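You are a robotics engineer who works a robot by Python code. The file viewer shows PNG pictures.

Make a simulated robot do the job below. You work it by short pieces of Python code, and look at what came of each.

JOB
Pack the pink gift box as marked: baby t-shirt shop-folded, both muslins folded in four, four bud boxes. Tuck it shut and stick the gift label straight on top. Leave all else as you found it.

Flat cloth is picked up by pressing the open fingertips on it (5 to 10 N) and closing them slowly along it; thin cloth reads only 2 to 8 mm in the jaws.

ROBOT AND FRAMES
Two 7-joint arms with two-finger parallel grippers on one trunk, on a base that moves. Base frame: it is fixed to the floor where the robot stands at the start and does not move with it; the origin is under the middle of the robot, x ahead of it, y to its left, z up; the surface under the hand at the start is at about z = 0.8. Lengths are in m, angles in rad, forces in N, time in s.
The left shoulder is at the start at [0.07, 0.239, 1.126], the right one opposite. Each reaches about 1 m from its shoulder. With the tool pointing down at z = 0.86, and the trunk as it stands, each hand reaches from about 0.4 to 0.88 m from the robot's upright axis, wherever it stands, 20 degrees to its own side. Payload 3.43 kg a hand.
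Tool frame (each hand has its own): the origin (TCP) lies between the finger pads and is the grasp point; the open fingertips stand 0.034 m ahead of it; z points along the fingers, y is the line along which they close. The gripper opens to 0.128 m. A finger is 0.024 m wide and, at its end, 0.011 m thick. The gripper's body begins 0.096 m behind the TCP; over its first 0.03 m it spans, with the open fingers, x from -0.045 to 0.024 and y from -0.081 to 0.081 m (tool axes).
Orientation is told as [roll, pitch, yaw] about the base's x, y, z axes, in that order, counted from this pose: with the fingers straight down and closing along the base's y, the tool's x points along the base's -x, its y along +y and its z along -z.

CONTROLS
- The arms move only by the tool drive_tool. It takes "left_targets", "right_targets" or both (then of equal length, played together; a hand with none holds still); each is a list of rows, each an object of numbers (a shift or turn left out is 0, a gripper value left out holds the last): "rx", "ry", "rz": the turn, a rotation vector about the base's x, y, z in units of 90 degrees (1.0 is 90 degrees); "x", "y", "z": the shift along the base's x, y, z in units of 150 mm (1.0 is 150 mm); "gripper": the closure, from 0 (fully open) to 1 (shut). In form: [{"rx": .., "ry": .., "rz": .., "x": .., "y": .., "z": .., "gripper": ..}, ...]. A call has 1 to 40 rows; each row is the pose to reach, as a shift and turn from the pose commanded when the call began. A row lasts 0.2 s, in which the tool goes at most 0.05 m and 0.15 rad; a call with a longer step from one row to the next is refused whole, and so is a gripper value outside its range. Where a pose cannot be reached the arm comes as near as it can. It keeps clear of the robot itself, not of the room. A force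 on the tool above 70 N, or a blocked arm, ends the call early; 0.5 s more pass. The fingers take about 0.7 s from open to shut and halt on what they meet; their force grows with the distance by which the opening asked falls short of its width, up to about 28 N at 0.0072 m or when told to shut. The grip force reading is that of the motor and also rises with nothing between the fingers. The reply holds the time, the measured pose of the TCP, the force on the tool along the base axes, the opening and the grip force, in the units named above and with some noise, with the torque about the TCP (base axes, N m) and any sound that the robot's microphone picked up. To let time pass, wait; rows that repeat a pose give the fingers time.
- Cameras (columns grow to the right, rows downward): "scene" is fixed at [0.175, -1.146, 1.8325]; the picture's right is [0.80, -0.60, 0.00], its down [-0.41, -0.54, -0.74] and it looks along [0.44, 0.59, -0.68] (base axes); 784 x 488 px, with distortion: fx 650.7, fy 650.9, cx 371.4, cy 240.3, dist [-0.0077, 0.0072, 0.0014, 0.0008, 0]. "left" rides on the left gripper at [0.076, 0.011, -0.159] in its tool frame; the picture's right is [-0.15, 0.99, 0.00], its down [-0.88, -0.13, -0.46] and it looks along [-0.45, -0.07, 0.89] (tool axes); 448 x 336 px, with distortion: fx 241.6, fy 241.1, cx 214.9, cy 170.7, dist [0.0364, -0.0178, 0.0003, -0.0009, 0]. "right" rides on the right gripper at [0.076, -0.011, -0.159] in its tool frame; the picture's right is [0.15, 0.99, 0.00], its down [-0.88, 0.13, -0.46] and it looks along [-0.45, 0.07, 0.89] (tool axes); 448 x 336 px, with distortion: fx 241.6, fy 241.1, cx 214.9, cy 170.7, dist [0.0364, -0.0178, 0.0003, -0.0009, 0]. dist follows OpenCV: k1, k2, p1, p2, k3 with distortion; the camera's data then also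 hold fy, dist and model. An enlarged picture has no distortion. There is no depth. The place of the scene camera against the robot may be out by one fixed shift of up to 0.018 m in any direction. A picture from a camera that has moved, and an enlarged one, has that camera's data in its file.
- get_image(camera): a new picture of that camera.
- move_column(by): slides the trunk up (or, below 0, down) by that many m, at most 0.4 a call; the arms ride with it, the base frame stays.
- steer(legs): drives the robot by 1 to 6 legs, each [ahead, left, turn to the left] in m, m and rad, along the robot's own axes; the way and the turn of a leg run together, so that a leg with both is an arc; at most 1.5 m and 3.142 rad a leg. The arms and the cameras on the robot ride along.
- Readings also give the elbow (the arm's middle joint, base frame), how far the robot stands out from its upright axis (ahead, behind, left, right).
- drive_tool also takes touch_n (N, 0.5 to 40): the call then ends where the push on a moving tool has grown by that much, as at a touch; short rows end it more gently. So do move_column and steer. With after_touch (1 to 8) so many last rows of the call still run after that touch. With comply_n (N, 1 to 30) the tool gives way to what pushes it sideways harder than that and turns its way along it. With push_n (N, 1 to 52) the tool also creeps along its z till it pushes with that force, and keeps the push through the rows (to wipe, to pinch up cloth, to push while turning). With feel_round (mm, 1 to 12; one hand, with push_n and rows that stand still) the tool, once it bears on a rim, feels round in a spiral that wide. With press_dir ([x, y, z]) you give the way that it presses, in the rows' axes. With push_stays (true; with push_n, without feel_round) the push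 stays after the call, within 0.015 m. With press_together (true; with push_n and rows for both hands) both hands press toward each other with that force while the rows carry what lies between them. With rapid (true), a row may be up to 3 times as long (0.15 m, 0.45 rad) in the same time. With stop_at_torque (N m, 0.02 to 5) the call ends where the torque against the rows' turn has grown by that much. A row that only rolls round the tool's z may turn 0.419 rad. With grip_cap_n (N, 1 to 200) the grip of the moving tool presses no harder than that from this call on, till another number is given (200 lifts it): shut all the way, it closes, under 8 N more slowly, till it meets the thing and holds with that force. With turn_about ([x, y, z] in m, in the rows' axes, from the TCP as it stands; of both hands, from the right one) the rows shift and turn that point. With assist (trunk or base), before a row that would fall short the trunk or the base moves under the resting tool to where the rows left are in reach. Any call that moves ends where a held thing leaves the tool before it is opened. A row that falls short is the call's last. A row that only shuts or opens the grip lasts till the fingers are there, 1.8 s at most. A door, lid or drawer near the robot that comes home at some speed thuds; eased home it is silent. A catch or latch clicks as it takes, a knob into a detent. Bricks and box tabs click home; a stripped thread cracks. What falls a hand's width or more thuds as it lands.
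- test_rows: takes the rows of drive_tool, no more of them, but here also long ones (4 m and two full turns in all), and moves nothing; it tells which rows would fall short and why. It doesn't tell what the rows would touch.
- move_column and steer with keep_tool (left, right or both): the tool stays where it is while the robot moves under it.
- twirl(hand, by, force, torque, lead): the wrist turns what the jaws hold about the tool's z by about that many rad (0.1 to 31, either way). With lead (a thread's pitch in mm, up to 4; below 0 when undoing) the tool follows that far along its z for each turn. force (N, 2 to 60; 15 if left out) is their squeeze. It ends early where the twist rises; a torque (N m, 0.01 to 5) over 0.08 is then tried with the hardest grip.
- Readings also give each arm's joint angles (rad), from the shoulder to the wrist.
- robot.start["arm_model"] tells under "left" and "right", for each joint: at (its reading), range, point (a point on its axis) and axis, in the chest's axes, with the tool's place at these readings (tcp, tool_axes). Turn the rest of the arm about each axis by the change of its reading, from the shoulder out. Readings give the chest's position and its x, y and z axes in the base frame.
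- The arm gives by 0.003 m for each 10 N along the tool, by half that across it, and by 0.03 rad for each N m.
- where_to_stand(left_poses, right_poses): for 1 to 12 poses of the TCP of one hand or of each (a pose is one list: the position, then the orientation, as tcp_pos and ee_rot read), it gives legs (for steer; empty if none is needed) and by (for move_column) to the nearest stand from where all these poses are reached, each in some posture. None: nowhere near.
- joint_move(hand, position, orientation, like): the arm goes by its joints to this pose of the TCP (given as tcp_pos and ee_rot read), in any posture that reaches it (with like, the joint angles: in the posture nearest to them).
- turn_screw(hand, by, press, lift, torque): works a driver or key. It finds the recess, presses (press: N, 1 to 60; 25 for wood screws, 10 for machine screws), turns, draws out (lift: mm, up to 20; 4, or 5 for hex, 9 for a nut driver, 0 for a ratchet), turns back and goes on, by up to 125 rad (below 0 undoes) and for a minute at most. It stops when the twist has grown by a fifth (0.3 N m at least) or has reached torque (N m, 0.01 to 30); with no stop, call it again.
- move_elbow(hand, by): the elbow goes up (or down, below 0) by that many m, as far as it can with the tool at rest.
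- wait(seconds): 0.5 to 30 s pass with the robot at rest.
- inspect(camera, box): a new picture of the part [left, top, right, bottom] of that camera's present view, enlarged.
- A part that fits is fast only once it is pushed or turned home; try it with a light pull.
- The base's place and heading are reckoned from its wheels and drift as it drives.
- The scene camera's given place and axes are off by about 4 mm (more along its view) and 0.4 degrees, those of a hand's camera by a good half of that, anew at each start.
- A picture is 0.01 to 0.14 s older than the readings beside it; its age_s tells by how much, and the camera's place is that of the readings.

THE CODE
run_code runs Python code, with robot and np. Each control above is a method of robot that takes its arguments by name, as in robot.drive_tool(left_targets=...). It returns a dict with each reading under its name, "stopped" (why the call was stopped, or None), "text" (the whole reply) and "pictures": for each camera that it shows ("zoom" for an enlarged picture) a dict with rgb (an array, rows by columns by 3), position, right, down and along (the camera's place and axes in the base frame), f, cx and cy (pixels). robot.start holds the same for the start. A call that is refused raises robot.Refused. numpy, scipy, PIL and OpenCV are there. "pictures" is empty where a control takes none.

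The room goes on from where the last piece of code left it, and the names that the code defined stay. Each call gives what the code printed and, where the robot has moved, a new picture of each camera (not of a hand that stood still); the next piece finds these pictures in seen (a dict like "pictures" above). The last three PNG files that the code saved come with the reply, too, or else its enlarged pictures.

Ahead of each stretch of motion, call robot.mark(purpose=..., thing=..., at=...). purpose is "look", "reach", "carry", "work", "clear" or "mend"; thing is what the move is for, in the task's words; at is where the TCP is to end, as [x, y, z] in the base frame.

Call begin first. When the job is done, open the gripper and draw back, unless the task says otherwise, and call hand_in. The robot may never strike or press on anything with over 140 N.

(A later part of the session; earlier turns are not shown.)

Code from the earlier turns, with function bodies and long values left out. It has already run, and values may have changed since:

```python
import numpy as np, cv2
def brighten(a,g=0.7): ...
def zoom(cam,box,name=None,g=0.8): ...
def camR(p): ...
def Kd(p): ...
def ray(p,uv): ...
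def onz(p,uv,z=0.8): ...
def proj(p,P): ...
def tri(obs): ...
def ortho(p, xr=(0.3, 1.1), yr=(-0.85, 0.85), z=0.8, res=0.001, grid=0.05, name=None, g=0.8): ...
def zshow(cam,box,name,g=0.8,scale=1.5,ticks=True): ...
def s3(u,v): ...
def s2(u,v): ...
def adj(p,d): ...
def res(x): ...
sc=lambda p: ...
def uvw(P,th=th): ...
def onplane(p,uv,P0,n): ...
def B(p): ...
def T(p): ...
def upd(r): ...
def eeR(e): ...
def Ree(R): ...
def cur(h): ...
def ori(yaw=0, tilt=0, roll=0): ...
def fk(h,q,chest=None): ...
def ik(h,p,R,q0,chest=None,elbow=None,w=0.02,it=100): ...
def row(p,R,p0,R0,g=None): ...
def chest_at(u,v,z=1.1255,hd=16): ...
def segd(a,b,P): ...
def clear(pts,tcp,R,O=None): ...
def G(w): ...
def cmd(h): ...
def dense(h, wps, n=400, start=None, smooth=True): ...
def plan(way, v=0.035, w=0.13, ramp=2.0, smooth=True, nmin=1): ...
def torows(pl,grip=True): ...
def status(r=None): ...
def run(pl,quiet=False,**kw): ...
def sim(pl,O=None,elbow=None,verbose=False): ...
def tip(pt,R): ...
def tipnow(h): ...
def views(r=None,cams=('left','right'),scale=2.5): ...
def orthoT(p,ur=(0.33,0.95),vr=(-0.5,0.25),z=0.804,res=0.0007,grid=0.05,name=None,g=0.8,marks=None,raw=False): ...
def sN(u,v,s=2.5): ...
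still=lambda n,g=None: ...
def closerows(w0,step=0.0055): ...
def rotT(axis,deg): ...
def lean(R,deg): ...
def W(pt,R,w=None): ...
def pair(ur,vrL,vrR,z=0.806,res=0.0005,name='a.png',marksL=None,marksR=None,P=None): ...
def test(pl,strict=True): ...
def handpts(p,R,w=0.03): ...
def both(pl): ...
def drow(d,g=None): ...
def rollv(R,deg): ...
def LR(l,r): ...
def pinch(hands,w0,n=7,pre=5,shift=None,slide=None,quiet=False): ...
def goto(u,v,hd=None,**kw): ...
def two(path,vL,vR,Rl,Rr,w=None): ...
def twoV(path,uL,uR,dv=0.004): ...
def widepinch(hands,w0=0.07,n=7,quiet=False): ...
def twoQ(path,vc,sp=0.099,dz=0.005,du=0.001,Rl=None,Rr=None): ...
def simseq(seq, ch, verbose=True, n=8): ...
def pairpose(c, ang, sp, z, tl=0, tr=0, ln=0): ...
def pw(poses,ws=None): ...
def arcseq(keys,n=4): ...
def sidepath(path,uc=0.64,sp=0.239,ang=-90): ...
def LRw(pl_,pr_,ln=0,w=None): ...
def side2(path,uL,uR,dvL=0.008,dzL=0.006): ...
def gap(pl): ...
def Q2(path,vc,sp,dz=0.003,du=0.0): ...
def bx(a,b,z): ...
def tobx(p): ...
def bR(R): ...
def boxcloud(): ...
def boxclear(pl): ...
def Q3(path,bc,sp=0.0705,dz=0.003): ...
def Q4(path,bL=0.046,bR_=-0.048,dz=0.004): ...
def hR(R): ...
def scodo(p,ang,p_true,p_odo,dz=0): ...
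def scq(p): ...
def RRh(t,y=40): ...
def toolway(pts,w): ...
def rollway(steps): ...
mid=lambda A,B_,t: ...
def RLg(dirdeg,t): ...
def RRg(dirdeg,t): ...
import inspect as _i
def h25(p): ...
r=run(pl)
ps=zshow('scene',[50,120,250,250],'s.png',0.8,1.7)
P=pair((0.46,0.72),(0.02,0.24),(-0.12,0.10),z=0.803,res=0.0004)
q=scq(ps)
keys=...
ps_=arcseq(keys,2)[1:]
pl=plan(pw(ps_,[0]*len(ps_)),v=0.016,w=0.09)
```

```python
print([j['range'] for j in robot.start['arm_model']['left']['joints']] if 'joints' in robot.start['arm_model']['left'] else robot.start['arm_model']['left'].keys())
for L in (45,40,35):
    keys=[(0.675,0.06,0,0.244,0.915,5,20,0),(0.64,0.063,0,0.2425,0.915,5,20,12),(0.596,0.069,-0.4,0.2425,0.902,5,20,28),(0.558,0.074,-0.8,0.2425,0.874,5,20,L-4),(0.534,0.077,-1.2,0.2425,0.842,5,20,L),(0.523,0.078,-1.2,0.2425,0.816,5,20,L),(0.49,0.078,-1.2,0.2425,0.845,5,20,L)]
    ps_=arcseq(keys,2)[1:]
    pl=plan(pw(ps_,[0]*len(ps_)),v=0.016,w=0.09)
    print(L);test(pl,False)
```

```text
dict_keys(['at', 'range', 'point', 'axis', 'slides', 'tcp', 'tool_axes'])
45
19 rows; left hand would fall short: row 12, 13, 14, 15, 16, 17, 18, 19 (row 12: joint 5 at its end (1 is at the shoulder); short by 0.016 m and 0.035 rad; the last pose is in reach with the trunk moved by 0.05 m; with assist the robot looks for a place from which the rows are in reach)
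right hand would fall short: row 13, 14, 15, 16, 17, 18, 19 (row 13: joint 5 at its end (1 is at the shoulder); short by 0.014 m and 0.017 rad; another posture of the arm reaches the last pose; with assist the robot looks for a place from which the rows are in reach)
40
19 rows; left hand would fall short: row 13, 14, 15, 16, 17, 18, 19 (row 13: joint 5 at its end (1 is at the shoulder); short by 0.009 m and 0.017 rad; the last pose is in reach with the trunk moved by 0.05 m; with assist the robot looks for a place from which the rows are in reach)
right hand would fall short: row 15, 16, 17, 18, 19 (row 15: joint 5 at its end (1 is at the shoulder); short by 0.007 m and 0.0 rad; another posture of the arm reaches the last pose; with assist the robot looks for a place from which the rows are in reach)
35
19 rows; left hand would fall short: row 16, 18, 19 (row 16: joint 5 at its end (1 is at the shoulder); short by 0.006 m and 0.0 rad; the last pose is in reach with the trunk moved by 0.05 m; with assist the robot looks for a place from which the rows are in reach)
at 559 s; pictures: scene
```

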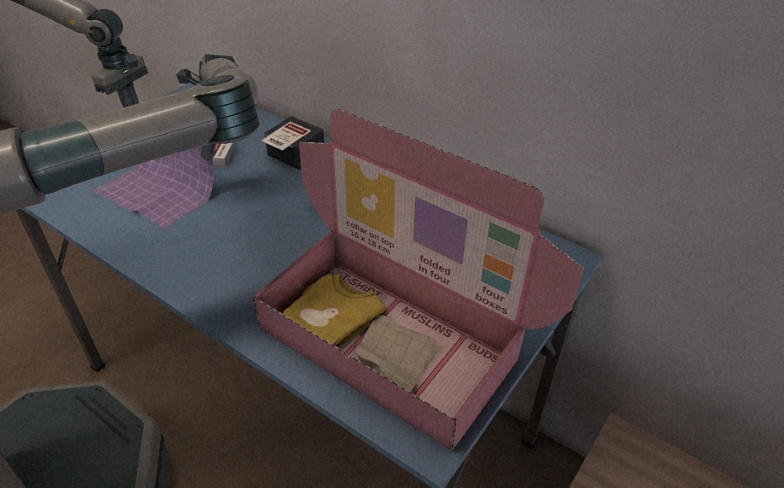

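```python
print(robot.start['arm_model']['left']['range'])
L=45
keys=[(0.675,0.06,0,0.244,0.915,5,20,0),(0.64,0.063,0,0.2425,0.915,5,20,12),(0.596,0.069,-0.4,0.2425,0.902,5,20,28),(0.558,0.074,-0.8,0.2425,0.874,5,20,L-4),(0.534,0.077,-1.2,0.2425,0.842,5,20,L),(0.523,0.078,-1.2,0.2425,0.816,5,20,L),(0.49,0.078,-1.2,0.2425,0.845,5,20,L)]
for z in (1.13,1.2524,1.33):
    print('chest z',z)
    simseq(arcseq(keys,1)[::2],chest_at(0.031,0.0675,z,np.degrees(0.204)))
```

```text
[[-1.15192, 2.96706], [-0.40143, 2.56563], [-2.56563, 2.56563], [0.03491, 2.51327], [-2.86234, 2.86234], [-2.00713, 2.00713], [-3.00197, 3.00197]]
chest z 1.13
   left e 0.0000 q [ 2.    0.54 -2.09  1.67 -1.17  1.19 -0.54] el [0.4868 0.4716 1.2742] d 0.567
   right e 0.0000 q [ 1.79  0.54 -1.83  1.56 -1.14  1.17 -0.73] el [ 0.4431 -0.3973  1.2083] d 0.593
   gaps [0.13  0.197]
   left e 0.0000 q [ 2.12  0.63 -2.24  2.36 -2.03  1.05  0.31] el [0.4528 0.5093 1.3044] d 0.362
   right e 0.0000 q [ 1.87  0.72 -1.96  2.26 -2.03  0.9   0.02] el [ 0.3943 -0.4582  1.2205] d 0.393
   gaps [0.128 0.196]
   left e 0.0960 q [ 1.82  0.56 -2.34  2.49 -2.74  1.57  0.76] el [0.5031 0.4815 1.2007] d 0.318
   right e 0.0448 q [ 1.54  0.7  -2.01  2.49 -2.84  1.29  0.38] el [ 0.4087 -0.4555  1.1094] d 0.318
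   gaps [0.128 0.177]
   left e 0.1597 q [ 1.76  0.54 -2.32  2.49 -2.75  1.75  0.83] el [0.5108 0.4715 1.1803] d 0.318
   right e 0.1147 q [ 1.31  0.75 -1.8   2.49 -2.84  1.48  0.25] el [ 0.384  -0.4689  1.0399] d 0.318
   gaps [0.128 0.168]
chest z 1.2524
   left e 0.0000 q [ 1.82  0.52 -2.17  1.66 -1.32  1.02 -0.49] el [0.5103 0.4611 1.332 ] d 0.568
   right e 0.0001 q [ 1.62  0.52 -1.9   1.54 -1.26  1.01 -0.75] el [ 0.4544 -0.3919  1.2653] d 0.598
   gaps [0.13  0.197]
   left e 0.0000 q [ 1.83  0.6  -2.3   2.31 -2.38  1.08  0.47] el [0.4959 0.4942 1.3279] d 0.379
   right e 0.0000 q [ 1.59  0.69 -2.01  2.2  -2.37  0.87  0.11] el [ 0.4119 -0.4524  1.2489] d 0.413
   gaps [0.128 0.196]
   left e 0.0616 q [ 1.58  0.42 -2.55  2.48 -2.84  1.58  0.93] el [0.5293 0.4284 1.2323] d 0.323
   right e 0.0290 q [ 0.01  0.3  -0.46  2.38 -2.84  1.4  -1.11] el [ 0.1118 -0.2897  0.8399] d 0.355
   gaps [0.128 0.194]
   left e 0.0620 q [ 1.53  0.35 -2.55  2.49 -2.84  1.74  1.02] el [0.5357 0.3987 1.2107] d 0.318
   right e 0.0379 q [-0.22 -0.11 -0.15  2.48 -2.84  1.51 -1.63] el [ 0.0292 -0.1206  0.8305] d 0.321
   gaps [0.128 0.173]
chest z 1.33
   left e 0.0001 q [ 1.7   0.48 -2.21  1.6  -1.4   0.92 -0.48] el [0.5219 0.4481 1.3631] d 0.583
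   right e 0.0001 q [ 1.51  0.49 -1.93  1.47 -1.32  0.92 -0.79] el [ 0.4593 -0.3809  1.2975] d 0.614
   gaps [0.13  0.197]
   left e 0.0000 q [ 1.65  0.58 -2.32  2.21 -2.55  1.08  0.51] el [0.5072 0.4862 1.3376] d 0.409
   right e 0.0000 q [ 1.41  0.67 -2.01  2.1  -2.54  0.84  0.12] el [ 0.4106 -0.4458  1.2638] d 0.444
   gaps [0.128 0.196]
   left e 0.0850 q [ 1.43  0.38 -2.55  2.32 -2.84  1.55  0.96] el [0.5258 0.414  1.2487] d 0.376
   right e 0.0220 q [-0.21 -0.13 -0.09  2.21 -2.84  1.26 -1.75] el [ 0.0319 -0.112   0.909 ] d 0.411
   gaps [0.128 0.183]
   left e 0.0848 q [ 1.38  0.33 -2.55  2.4  -2.84  1.69  1.02] el [0.5259 0.3941 1.2267] d 0.348
   right e 0.0178 q [-0.32 -0.38  0.09  2.3  -2.84  1.33 -2.07] el [ 0.0007 -0.0126  0.942 ] d 0.381
   gaps [0.128 0.175]
at 559 s; pictures: none, as the robot has not moved
```

```python
def foldkeys(du,L):
    k=[(0.675,0.06,0,0.244,0.915,5,20,0)]
    if du>0: k.append((0.675+du,0.066,0,0.2425,0.912,5,20,0))
    k+=[(0.64+du,0.068,0,0.2425,0.915,5,20,12),(0.596+du,0.072,-0.4,0.2425,0.902,5,20,26),(0.558+du,0.075,-0.8,0.2425,0.874,5,20,L-4),(0.534+du,0.077,-1.2,0.2425,0.842,5,20,L),(0.523+du,0.078,-1.2,0.2425,0.816,5,20,L),(0.50+du,0.078,-1.2,0.2425,0.835,5,20,L-4)]
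    return k
for du,L in [(0.04,45),(0.04,40),(0.03,40),(0.0,33)]:
    ps_=arcseq(foldkeys(du,L),2)[1:]
    pl=plan(pw(ps_,[0]*len(ps_)),v=0.016,w=0.09)
    print(du,L);test(pl,False)
for du in (0,0.04):
    ps_=arcseq([(0.6+du,0.075,0,0.24,0.95,5,20,0),(0.59+du,0.075,-45,0.16,0.92,20,20,0),(0.578+du,0.075,-90,0.07,0.87,29,17,0),(0.578+du,0.075,-90,0.07,0.81,29,17,0)],2)
    pl=plan(pw(ps_),v=0.03)
    print('pinch',du);test(pl,False)
```

```text
0.04 45
21 rows; left hand would fall short: row 15, 16, 17, 18, 19, 20, 21 (row 15: joint 5 at its end (1 is at the shoulder); short by 0.009 m and 0.035 rad; another posture of the arm reaches the last pose; with assist the robot looks for a place from which the rows are in reach)
right hand would fall short: row 17, 18, 19, 20 (row 17: joint 5 at its end (1 is at the shoulder); short by 0.015 m and 0.0 rad; another posture of the arm reaches the last pose; with assist the robot looks for a place from which the rows are in reach)
0.04 40
21 rows; left hand would fall short: row 17, 18, 19 (row 17: joint 5 at its end (1 is at the shoulder); short by 0.009 m and 0.017 rad; another posture of the arm reaches the last pose; with assist the robot looks for a place from which the rows are in reach)
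0.03 40
20 rows; left hand would fall short: row 16, 17, 18 (row 16: joint 5 at its end (1 is at the shoulder); short by 0.016 m and 0.017 rad; another posture of the arm reaches the last pose; with assist the robot looks for a place from which the rows are in reach)
0.0 33
18 rows; every row is in reach
pinch 0
20 rows; every row is in reach
pinch 0.04
19 rows; every row is in reach
at 559 s; pictures: scene
```

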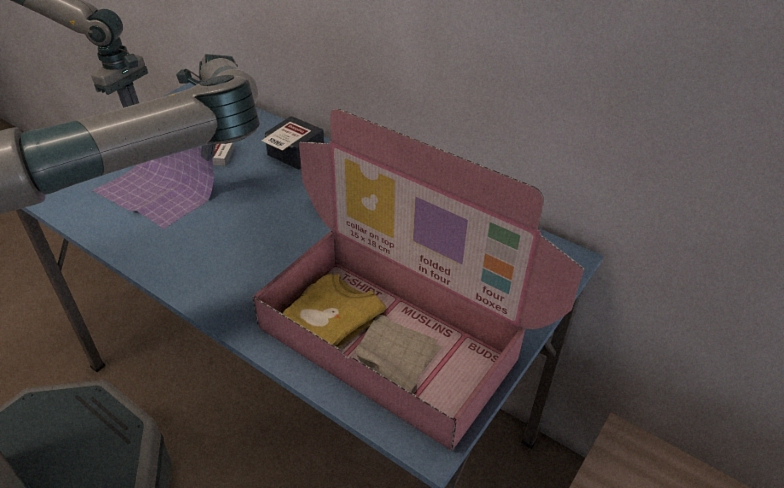

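```python
for du,L in [(0.04,37),(0.04,35)]:
    ps_=arcseq(foldkeys(du,L),2)[1:]
    pl=plan(pw(ps_,[0]*len(ps_)),v=0.016,w=0.09)
    print(du,L);test(pl,False)
ps_=arcseq([(0.675,0.06,0,0.244,0.915,5,20,0),(0.692,0.07,-0.4,0.2425,0.922,5,20,0),(0.715,0.075,-0.6,0.2425,0.916,5,20,0)],2)[1:]
pl=plan(pw(ps_,[0]*len(ps_)),v=0.014)
test(pl)
robot.mark(purpose='work',thing='purple muslin',at=list(map(float,B([0.715,0.196,0.95]))))
r=run(pl)
P=pair((0.48,0.76),(0.02,0.24),(-0.12,0.10),z=0.803,res=0.0004,P=r['pictures'])
ps=zshow('scene',[70,110,270,240],'s.png',0.8,1.7)
```

```text
0.04 37
21 rows; every row is in reach
0.04 35
21 rows; every row is in reach
6 rows; every row is in reach
stopped: None
  > left joints allow a turn about the tool's z of: [2.269, -3.84]
  > right joints allow a turn about the tool's z of: [4.189, -2.094]
left T [0.7162 0.1988 0.9498] z-ax [ 0.   -0.09 -1.  ] y-ax [-1.    0.01 -0.  ] F [-0.4 -1.  -0.5] w 0.0018 gf 28.0 q [ 1.8   0.52 -2.13  1.53 -1.28  1.06 -0.62] el [0.512 0.46  1.322]
right T [ 0.7135 -0.0576  0.9485] z-ax [ 0.    0.34 -0.94] y-ax [ 1.   -0.01  0.  ] F [ 0.7  0.1 -0.2] w 0.0018 gf 28.2 q [ 1.61  0.44 -1.87  1.39 -1.23  1.05 -0.81] el [ 0.468 -0.362  1.26 ]
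t 560.5 chest [0.0362 0.0676 1.2524] base [0.0126, 0.0738, 0.204]
at 561 s; pictures: scene, right, left, a.png, s.png
```

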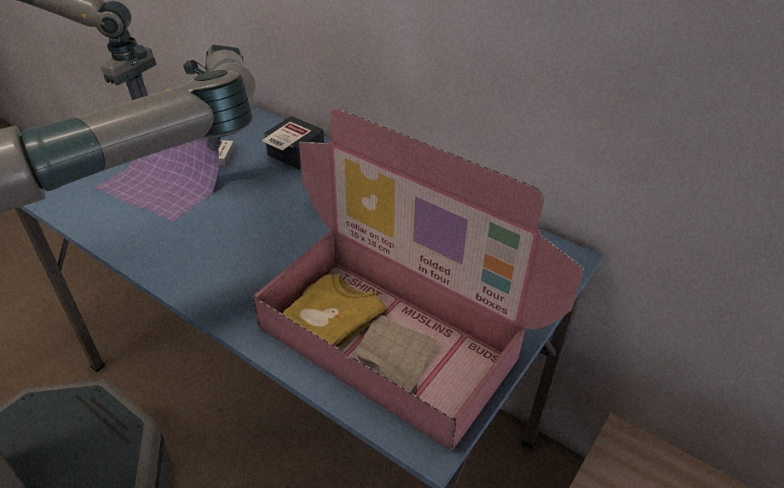

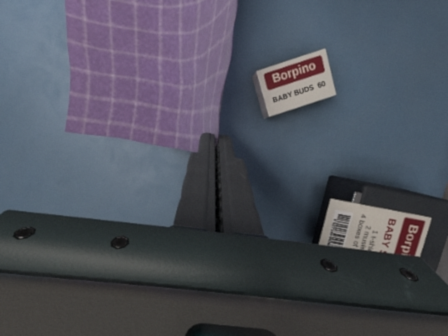

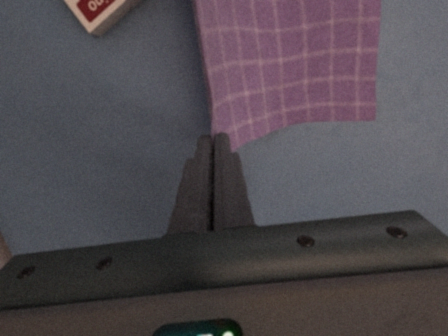

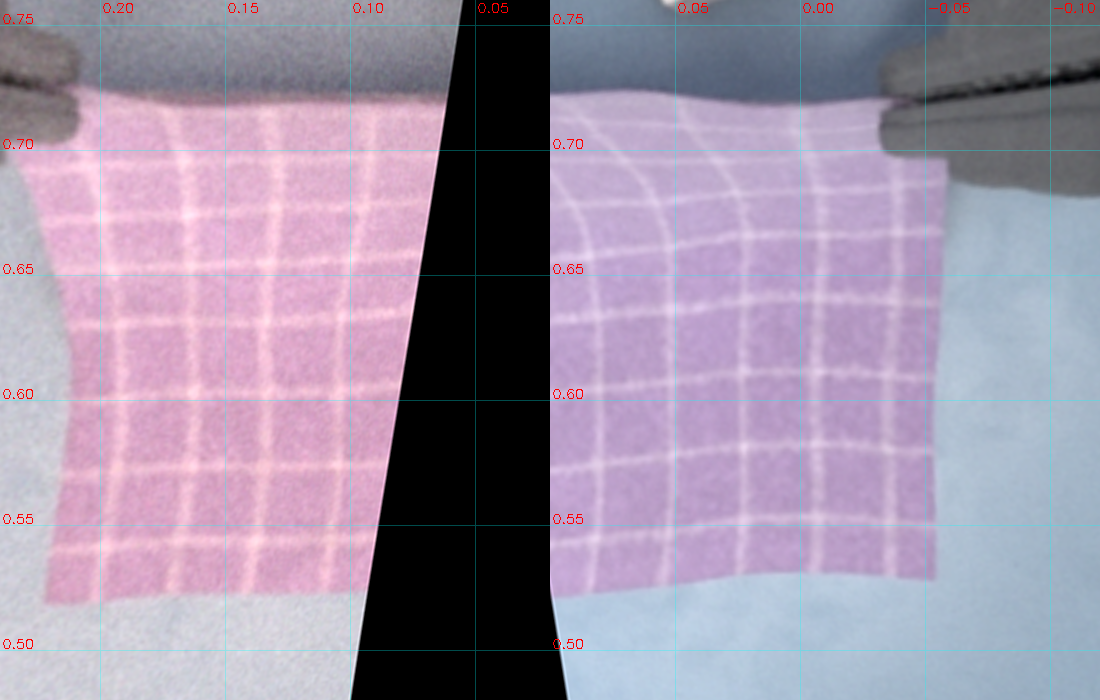

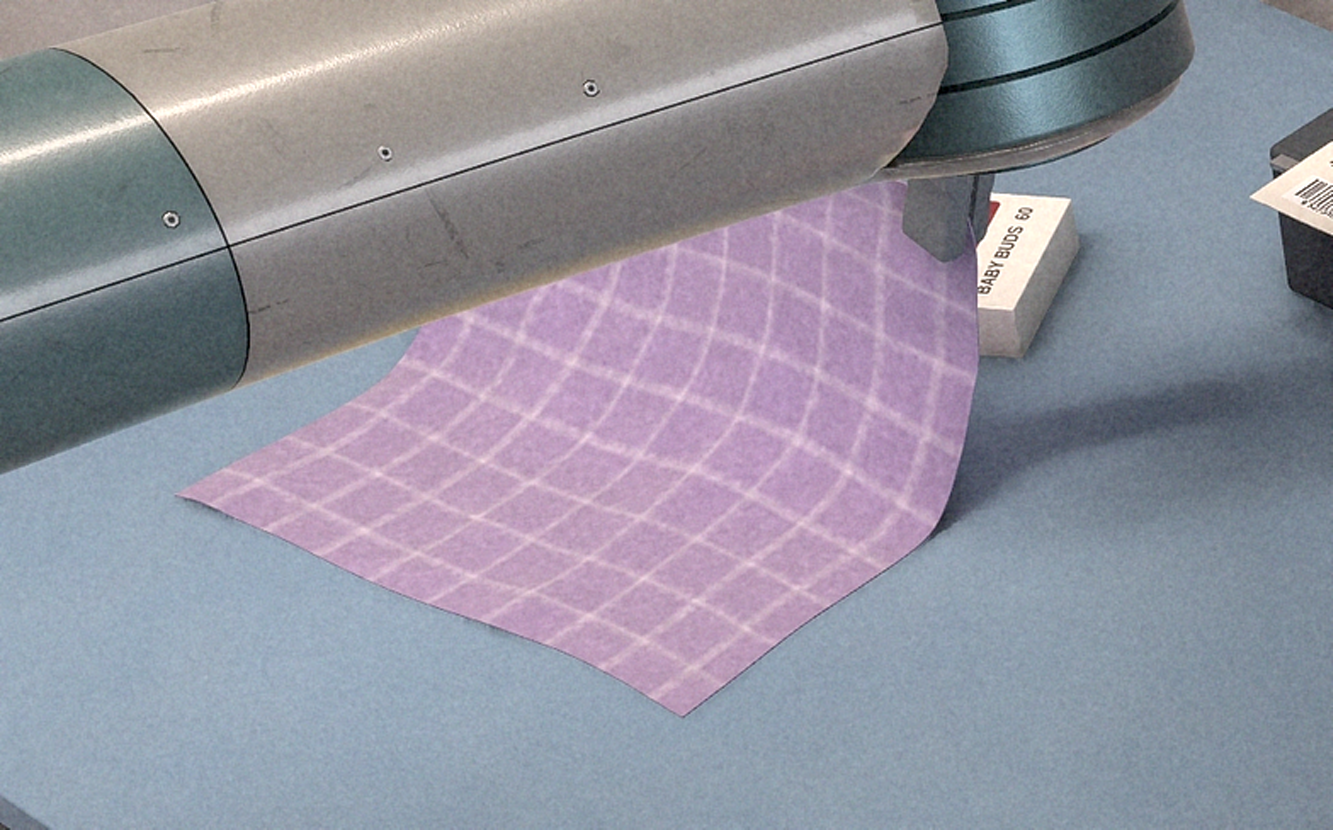

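```python
L=34
keys=[(0.715,0.075,-0.6,0.2425,0.916,5,20,0),(0.664,0.08,0.6,0.2425,0.917,5,20,10),(0.618,0.084,1.6,0.2425,0.903,5,20,24),(0.579,0.086,2.1,0.2425,0.875,5,20,L-2),(0.556,0.0865,2.1,0.2425,0.843,5,20,L)]
ps_=arcseq(keys+[(0.543,0.0865,2.1,0.2425,0.816,5,20,L)],2)[1:]
test(plan(pw(ps_,[0]*len(ps_)),v=0.016,w=0.09),False)
ps_=arcseq(keys,2)[1:]
pl=plan(pw(ps_,[0]*len(ps_)),v=0.016,w=0.09)
test(pl)
robot.mark(purpose='work',thing='purple muslin',at=list(map(float,B([0.53,0.21,0.87]))))
r=run(pl)
P=views(r)
ps=zshow('scene',[70,110,270,240],'s.png',0.8,1.7)
```

```text
18 rows; every row is in reach
16 rows; every row is in reach
stopped: None
  > left joints allow a turn about the tool's z of: [3.84, -3.316]
  > right joints allow a turn about the tool's z of: [4.363, -3.491]
left T [0.532  0.209  0.8711] z-ax [ 0.56 -0.07 -0.83] y-ax [-0.83 -0.03 -0.56] F [-0.2  0.7 -0.7] w 0.0018 gf 27.4 q [ 1.47  0.69 -2.16  2.42 -2.73  1.41  0.52] el [0.481 0.525 1.2  ]
right T [ 0.5428 -0.0473  0.8703] z-ax [ 0.51  0.36 -0.78] y-ax [0.83 0.03 0.55] F [-0.1  0.4 -0.7] w 0.0018 gf 27.8 q [ 1.37  0.69 -1.98  2.26 -2.73  0.98  0.2 ] el [ 0.401 -0.45   1.17 ]
t 564.3 chest [0.0347 0.0677 1.2528] base [0.0126, 0.0738, 0.204]
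at 564 s; pictures: scene, right, left, s.png
```

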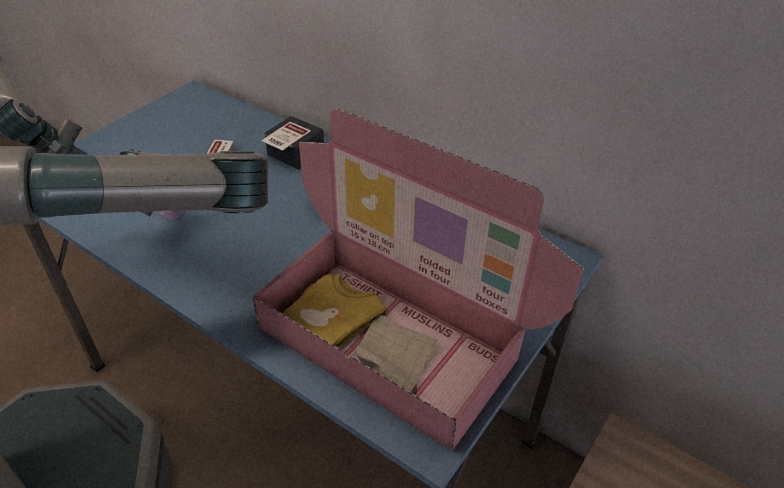

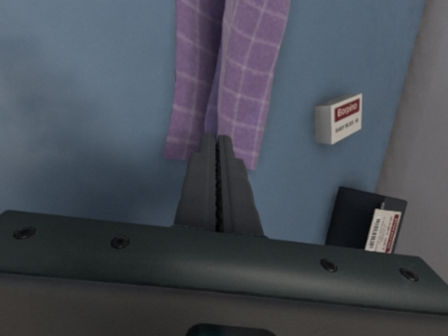

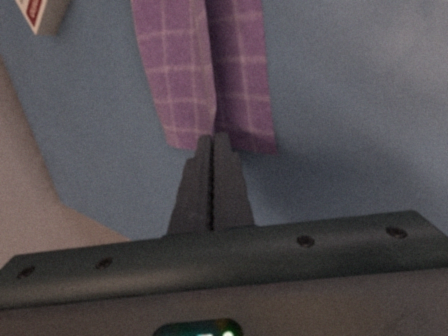

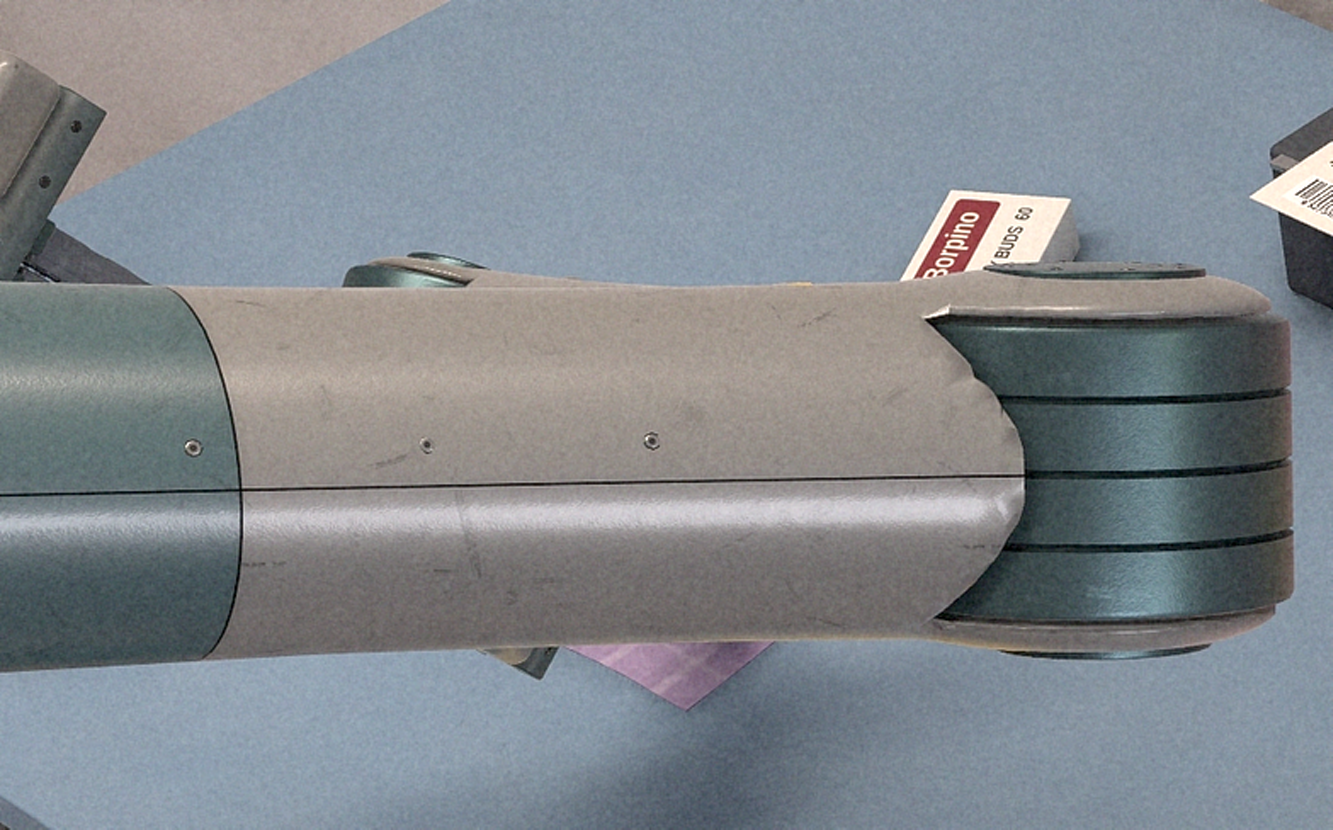

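```python
P=pair((0.48,0.72),(0.04,0.26),(-0.10,0.12),z=0.803,res=0.0004)
pl_=zshow('left',[120,0,300,180],'l.png',0.7,1.7)
pz=zshow('right',[140,0,320,180],'r.png',0.7,1.7)
print(tipnow('left'),tipnow('right'))
```

```text
[0.5509 0.2066 0.843 ] [ 0.56   -0.0351  0.8437]
at 564 s; pictures: a.png, l.png, r.png
```

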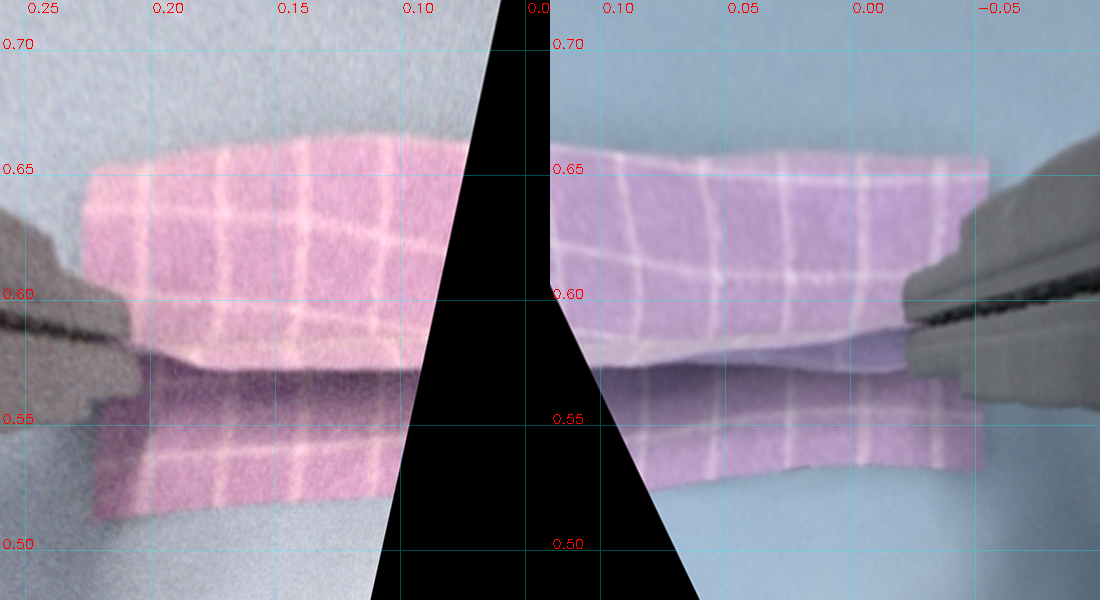

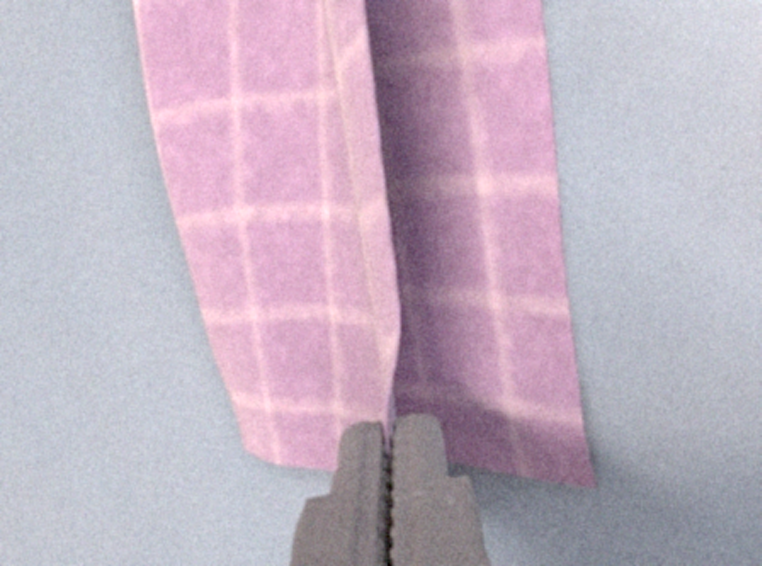

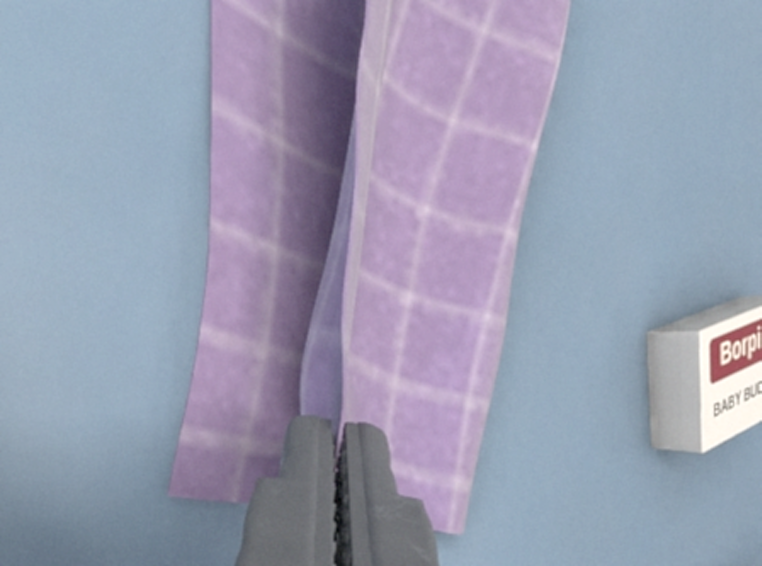

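```python
keys=[(0.556,0.0865,2.1,0.2425,0.843,5,20,34),(0.547,0.0865,2.8,0.2425,0.83,5,20,34),(0.541,0.0865,3.0,0.2425,0.820,5,20,34)]
ps_=arcseq(keys,1)[1:]
pl=plan(pw(ps_,[0]*len(ps_)),v=0.010,w=0.09)
test(pl)
r=run(pl,quiet=True);print(r['stopped'],tipnow('left'),tipnow('right'))
P=pair((0.48,0.72),(0.04,0.26),(-0.10,0.12),z=0.803,res=0.0004,P=r['pictures'])
pl_=zshow('left',[120,0,300,180],'l.png',0.7,1.7)
pz=zshow('right',[140,0,320,180],'r.png',0.7,1.7)
```

```text
5 rows; every row is in reach
None [0.5344 0.2072 0.8204] [ 0.5469 -0.0347  0.8204]
at 566 s; pictures: scene, right, left, a.png, l.png, r.png
```

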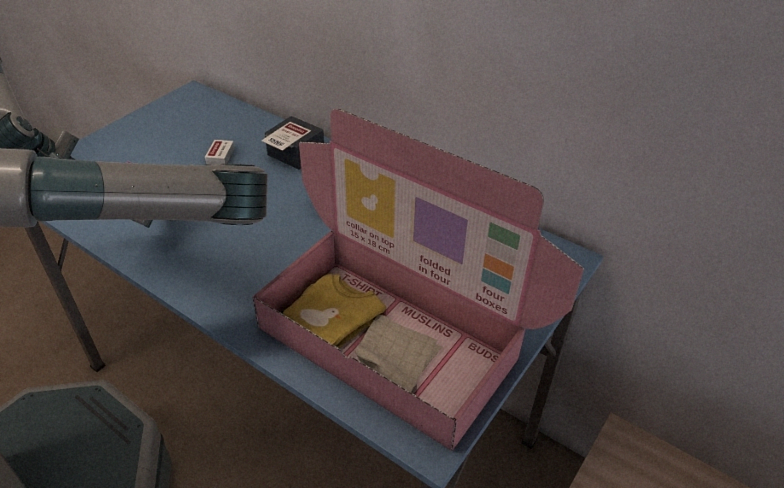

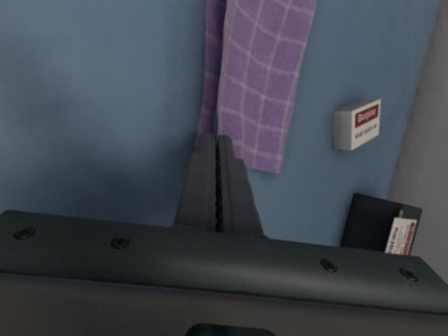

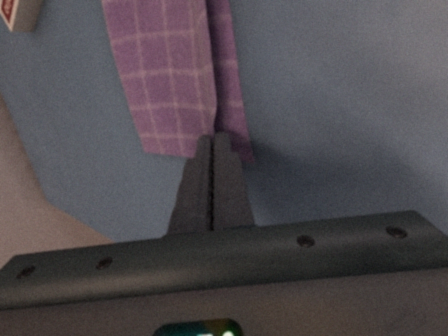

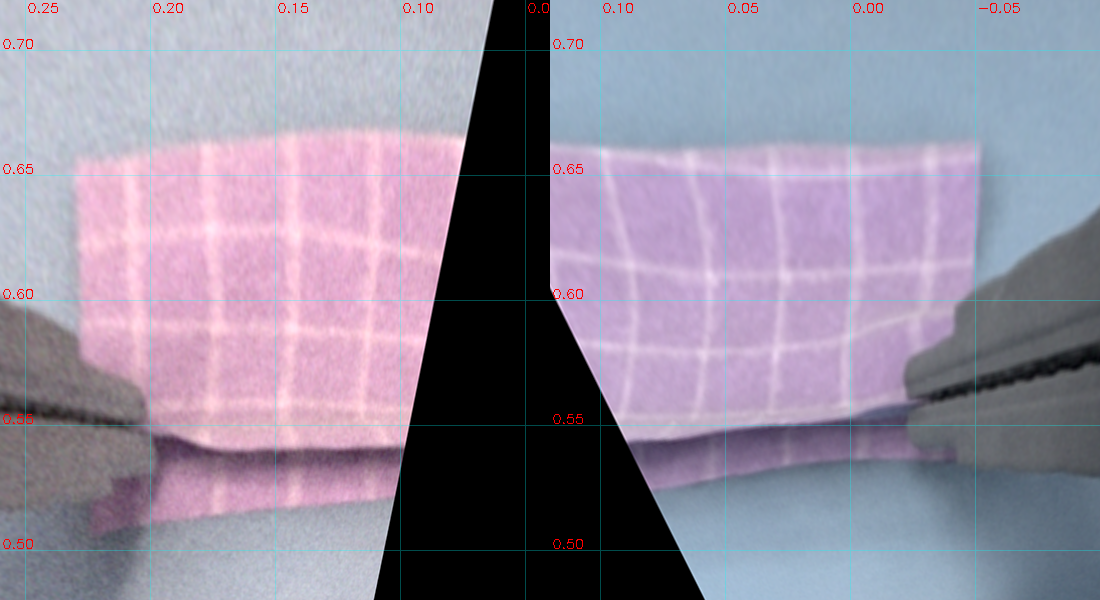

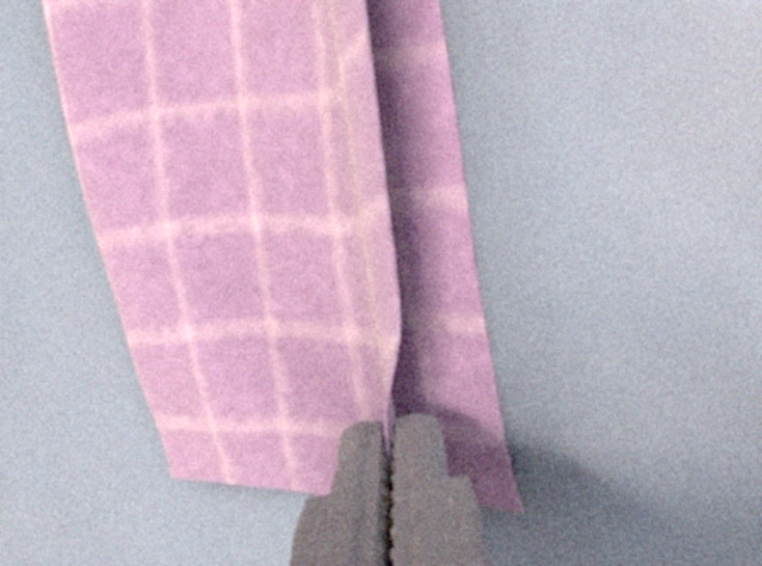

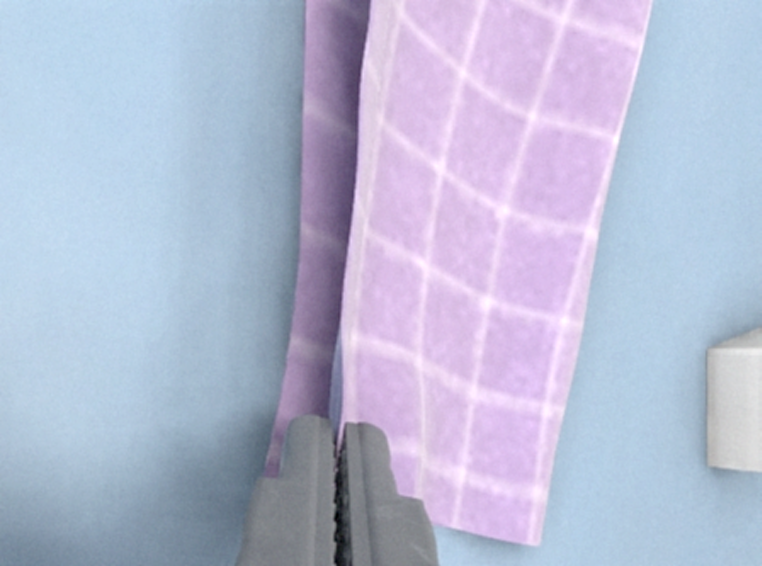

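```python
def LR(uL,uR,z,ln,vc=0.0865,sp=0.2425):
    return ((uL+uR)/2,vc,np.degrees(np.arcsin((uR-uL)/sp)),sp,z,5,20,ln)
keys=[LR(0.5345,0.547,0.82,34),LR(0.562,0.583,0.853,31),LR(0.615,0.64,0.888,18),LR(0.668,0.693,0.902,2),LR(0.682,0.705,0.897,0),
      LR(0.652,0.677,0.903,10),LR(0.609,0.636,0.892,22),LR(0.569,0.599,0.865,32),LR(0.548,0.579,0.837,34),LR(0.537,0.568,0.820,34)]
ps_=arcseq(keys,2)[1:]
pl=plan(pw(ps_,[0]*len(ps_)),v=0.015,w=0.09)
test(pl)
robot.mark(purpose='mend',thing='purple muslin',at=list(map(float,B([0.52,0.21,0.85]))))
r=run(pl,quiet=True);print(r['stopped'],tipnow('left'),tipnow('right'))
P=pair((0.48,0.72),(0.04,0.26),(-0.10,0.12),z=0.803,res=0.0004,P=r['pictures'])
pl_=zshow('left',[120,0,300,180],'l.png',0.7,1.7)
pz=zshow('right',[140,0,320,180],'r.png',0.7,1.7)
```

```text
30 rows; every row is in reach
None [0.5365 0.2059 0.8202] [ 0.5673 -0.0339  0.8203]
at 572 s; pictures: scene, right, left, a.png, l.png, r.png
```

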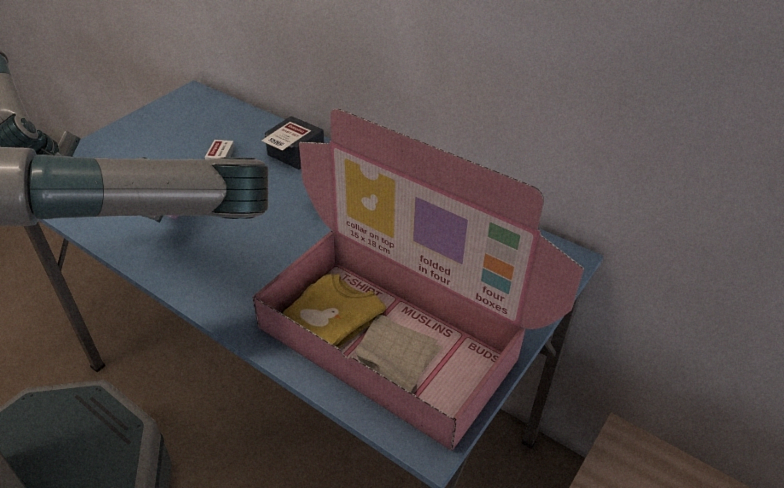

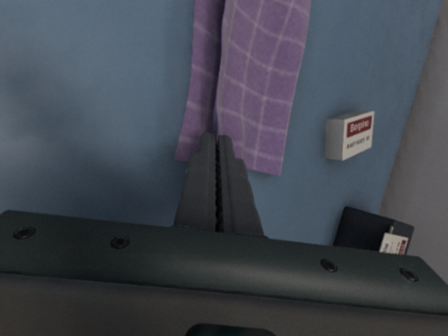

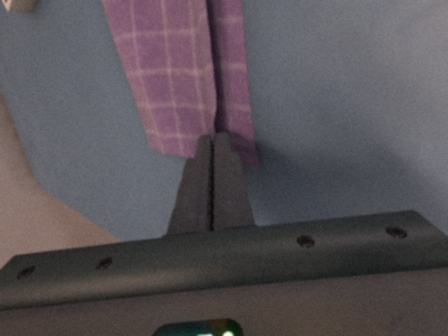

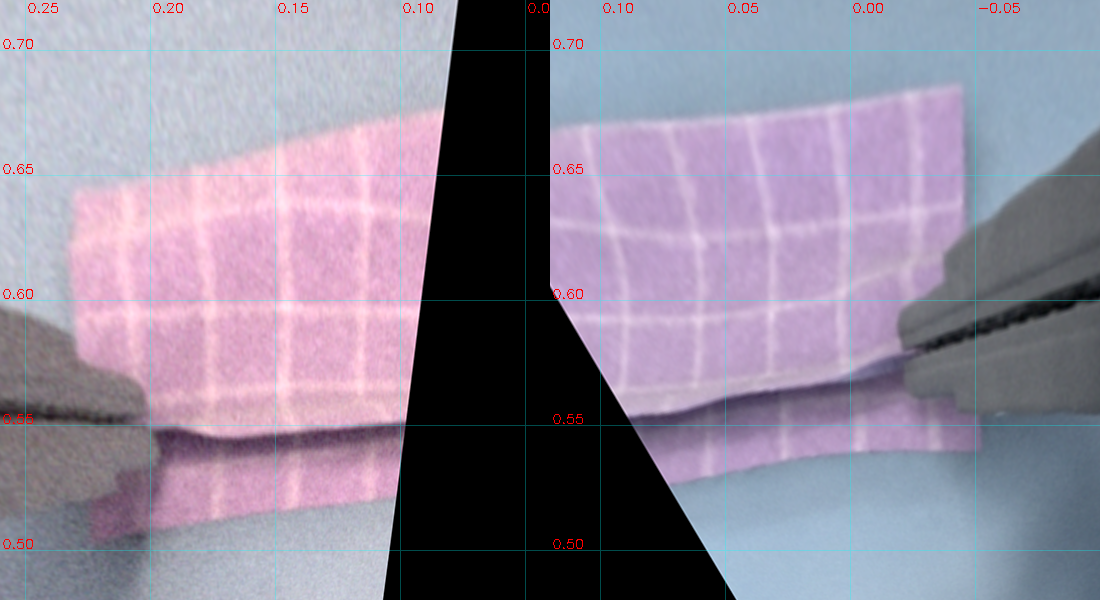

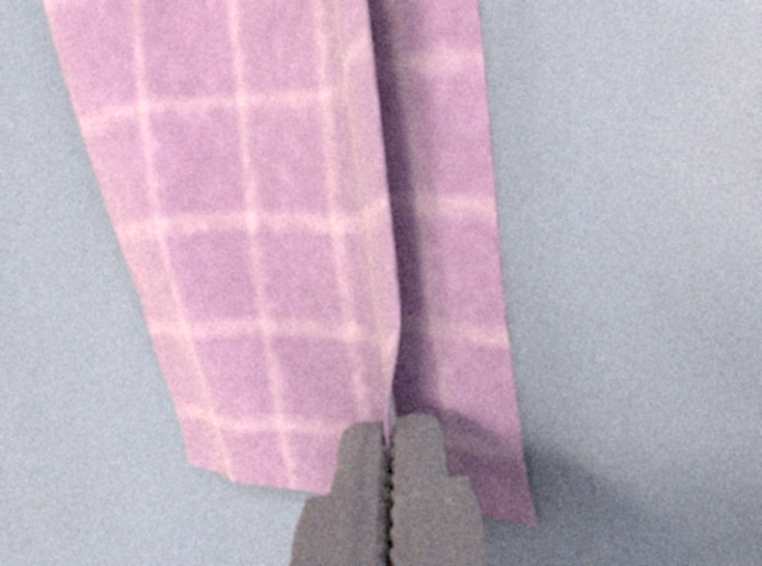

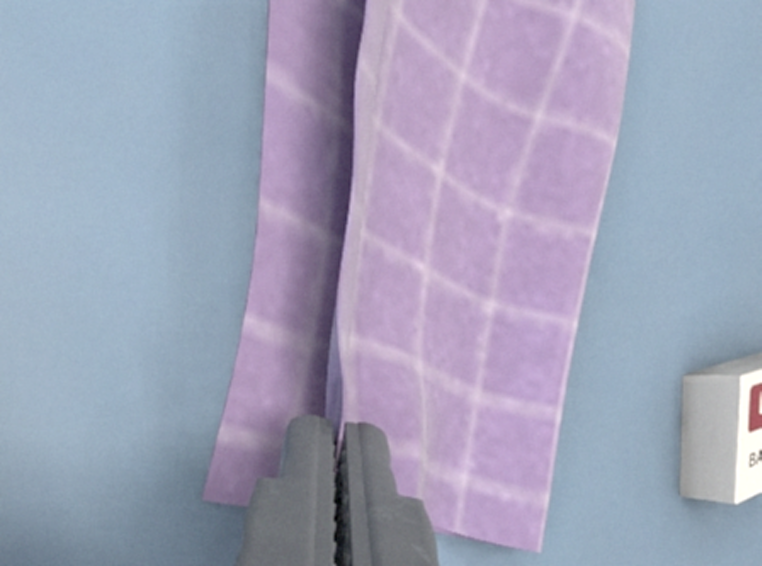

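```python
keys=[LR(0.537,0.568,0.820,34),LR(0.535,0.566,0.823,34),LR(0.522,0.55,0.826,30),LR(0.505,0.528,0.834,23),LR(0.505,0.525,0.865,16),LR(0.535,0.545,0.92,4)]
ps_=arcseq(keys,1)[1:]
pl1=plan(pw(ps_[:1],[0.016]),v=0.012,w=0.09,nmin=4)
test(pl1)
robot.mark(purpose='clear',thing='purple muslin',at=list(map(float,B([0.535,0.21,0.95]))))
r=run(pl1,quiet=True)
pl=plan(pw(ps_[1:],[0.018,0.022,0.035,0.06]),v=0.018,w=0.09)
test(pl)
r=run(pl,quiet=True);print(r['stopped'],tipnow('left'),tipnow('right'))
P=pair((0.48,0.72),(0.04,0.26),(-0.10,0.12),z=0.805,res=0.0004,P=r['pictures'])
ps=zshow('scene',[70,110,270,240],'s.png',0.8,1.7)
```

```text
4 rows; every row is in reach
10 rows; every row is in reach
None [0.5347 0.2075 0.9203] [ 0.5447 -0.0346  0.9206]
at 577 s; pictures: scene, right, left, a.png, s.png
```

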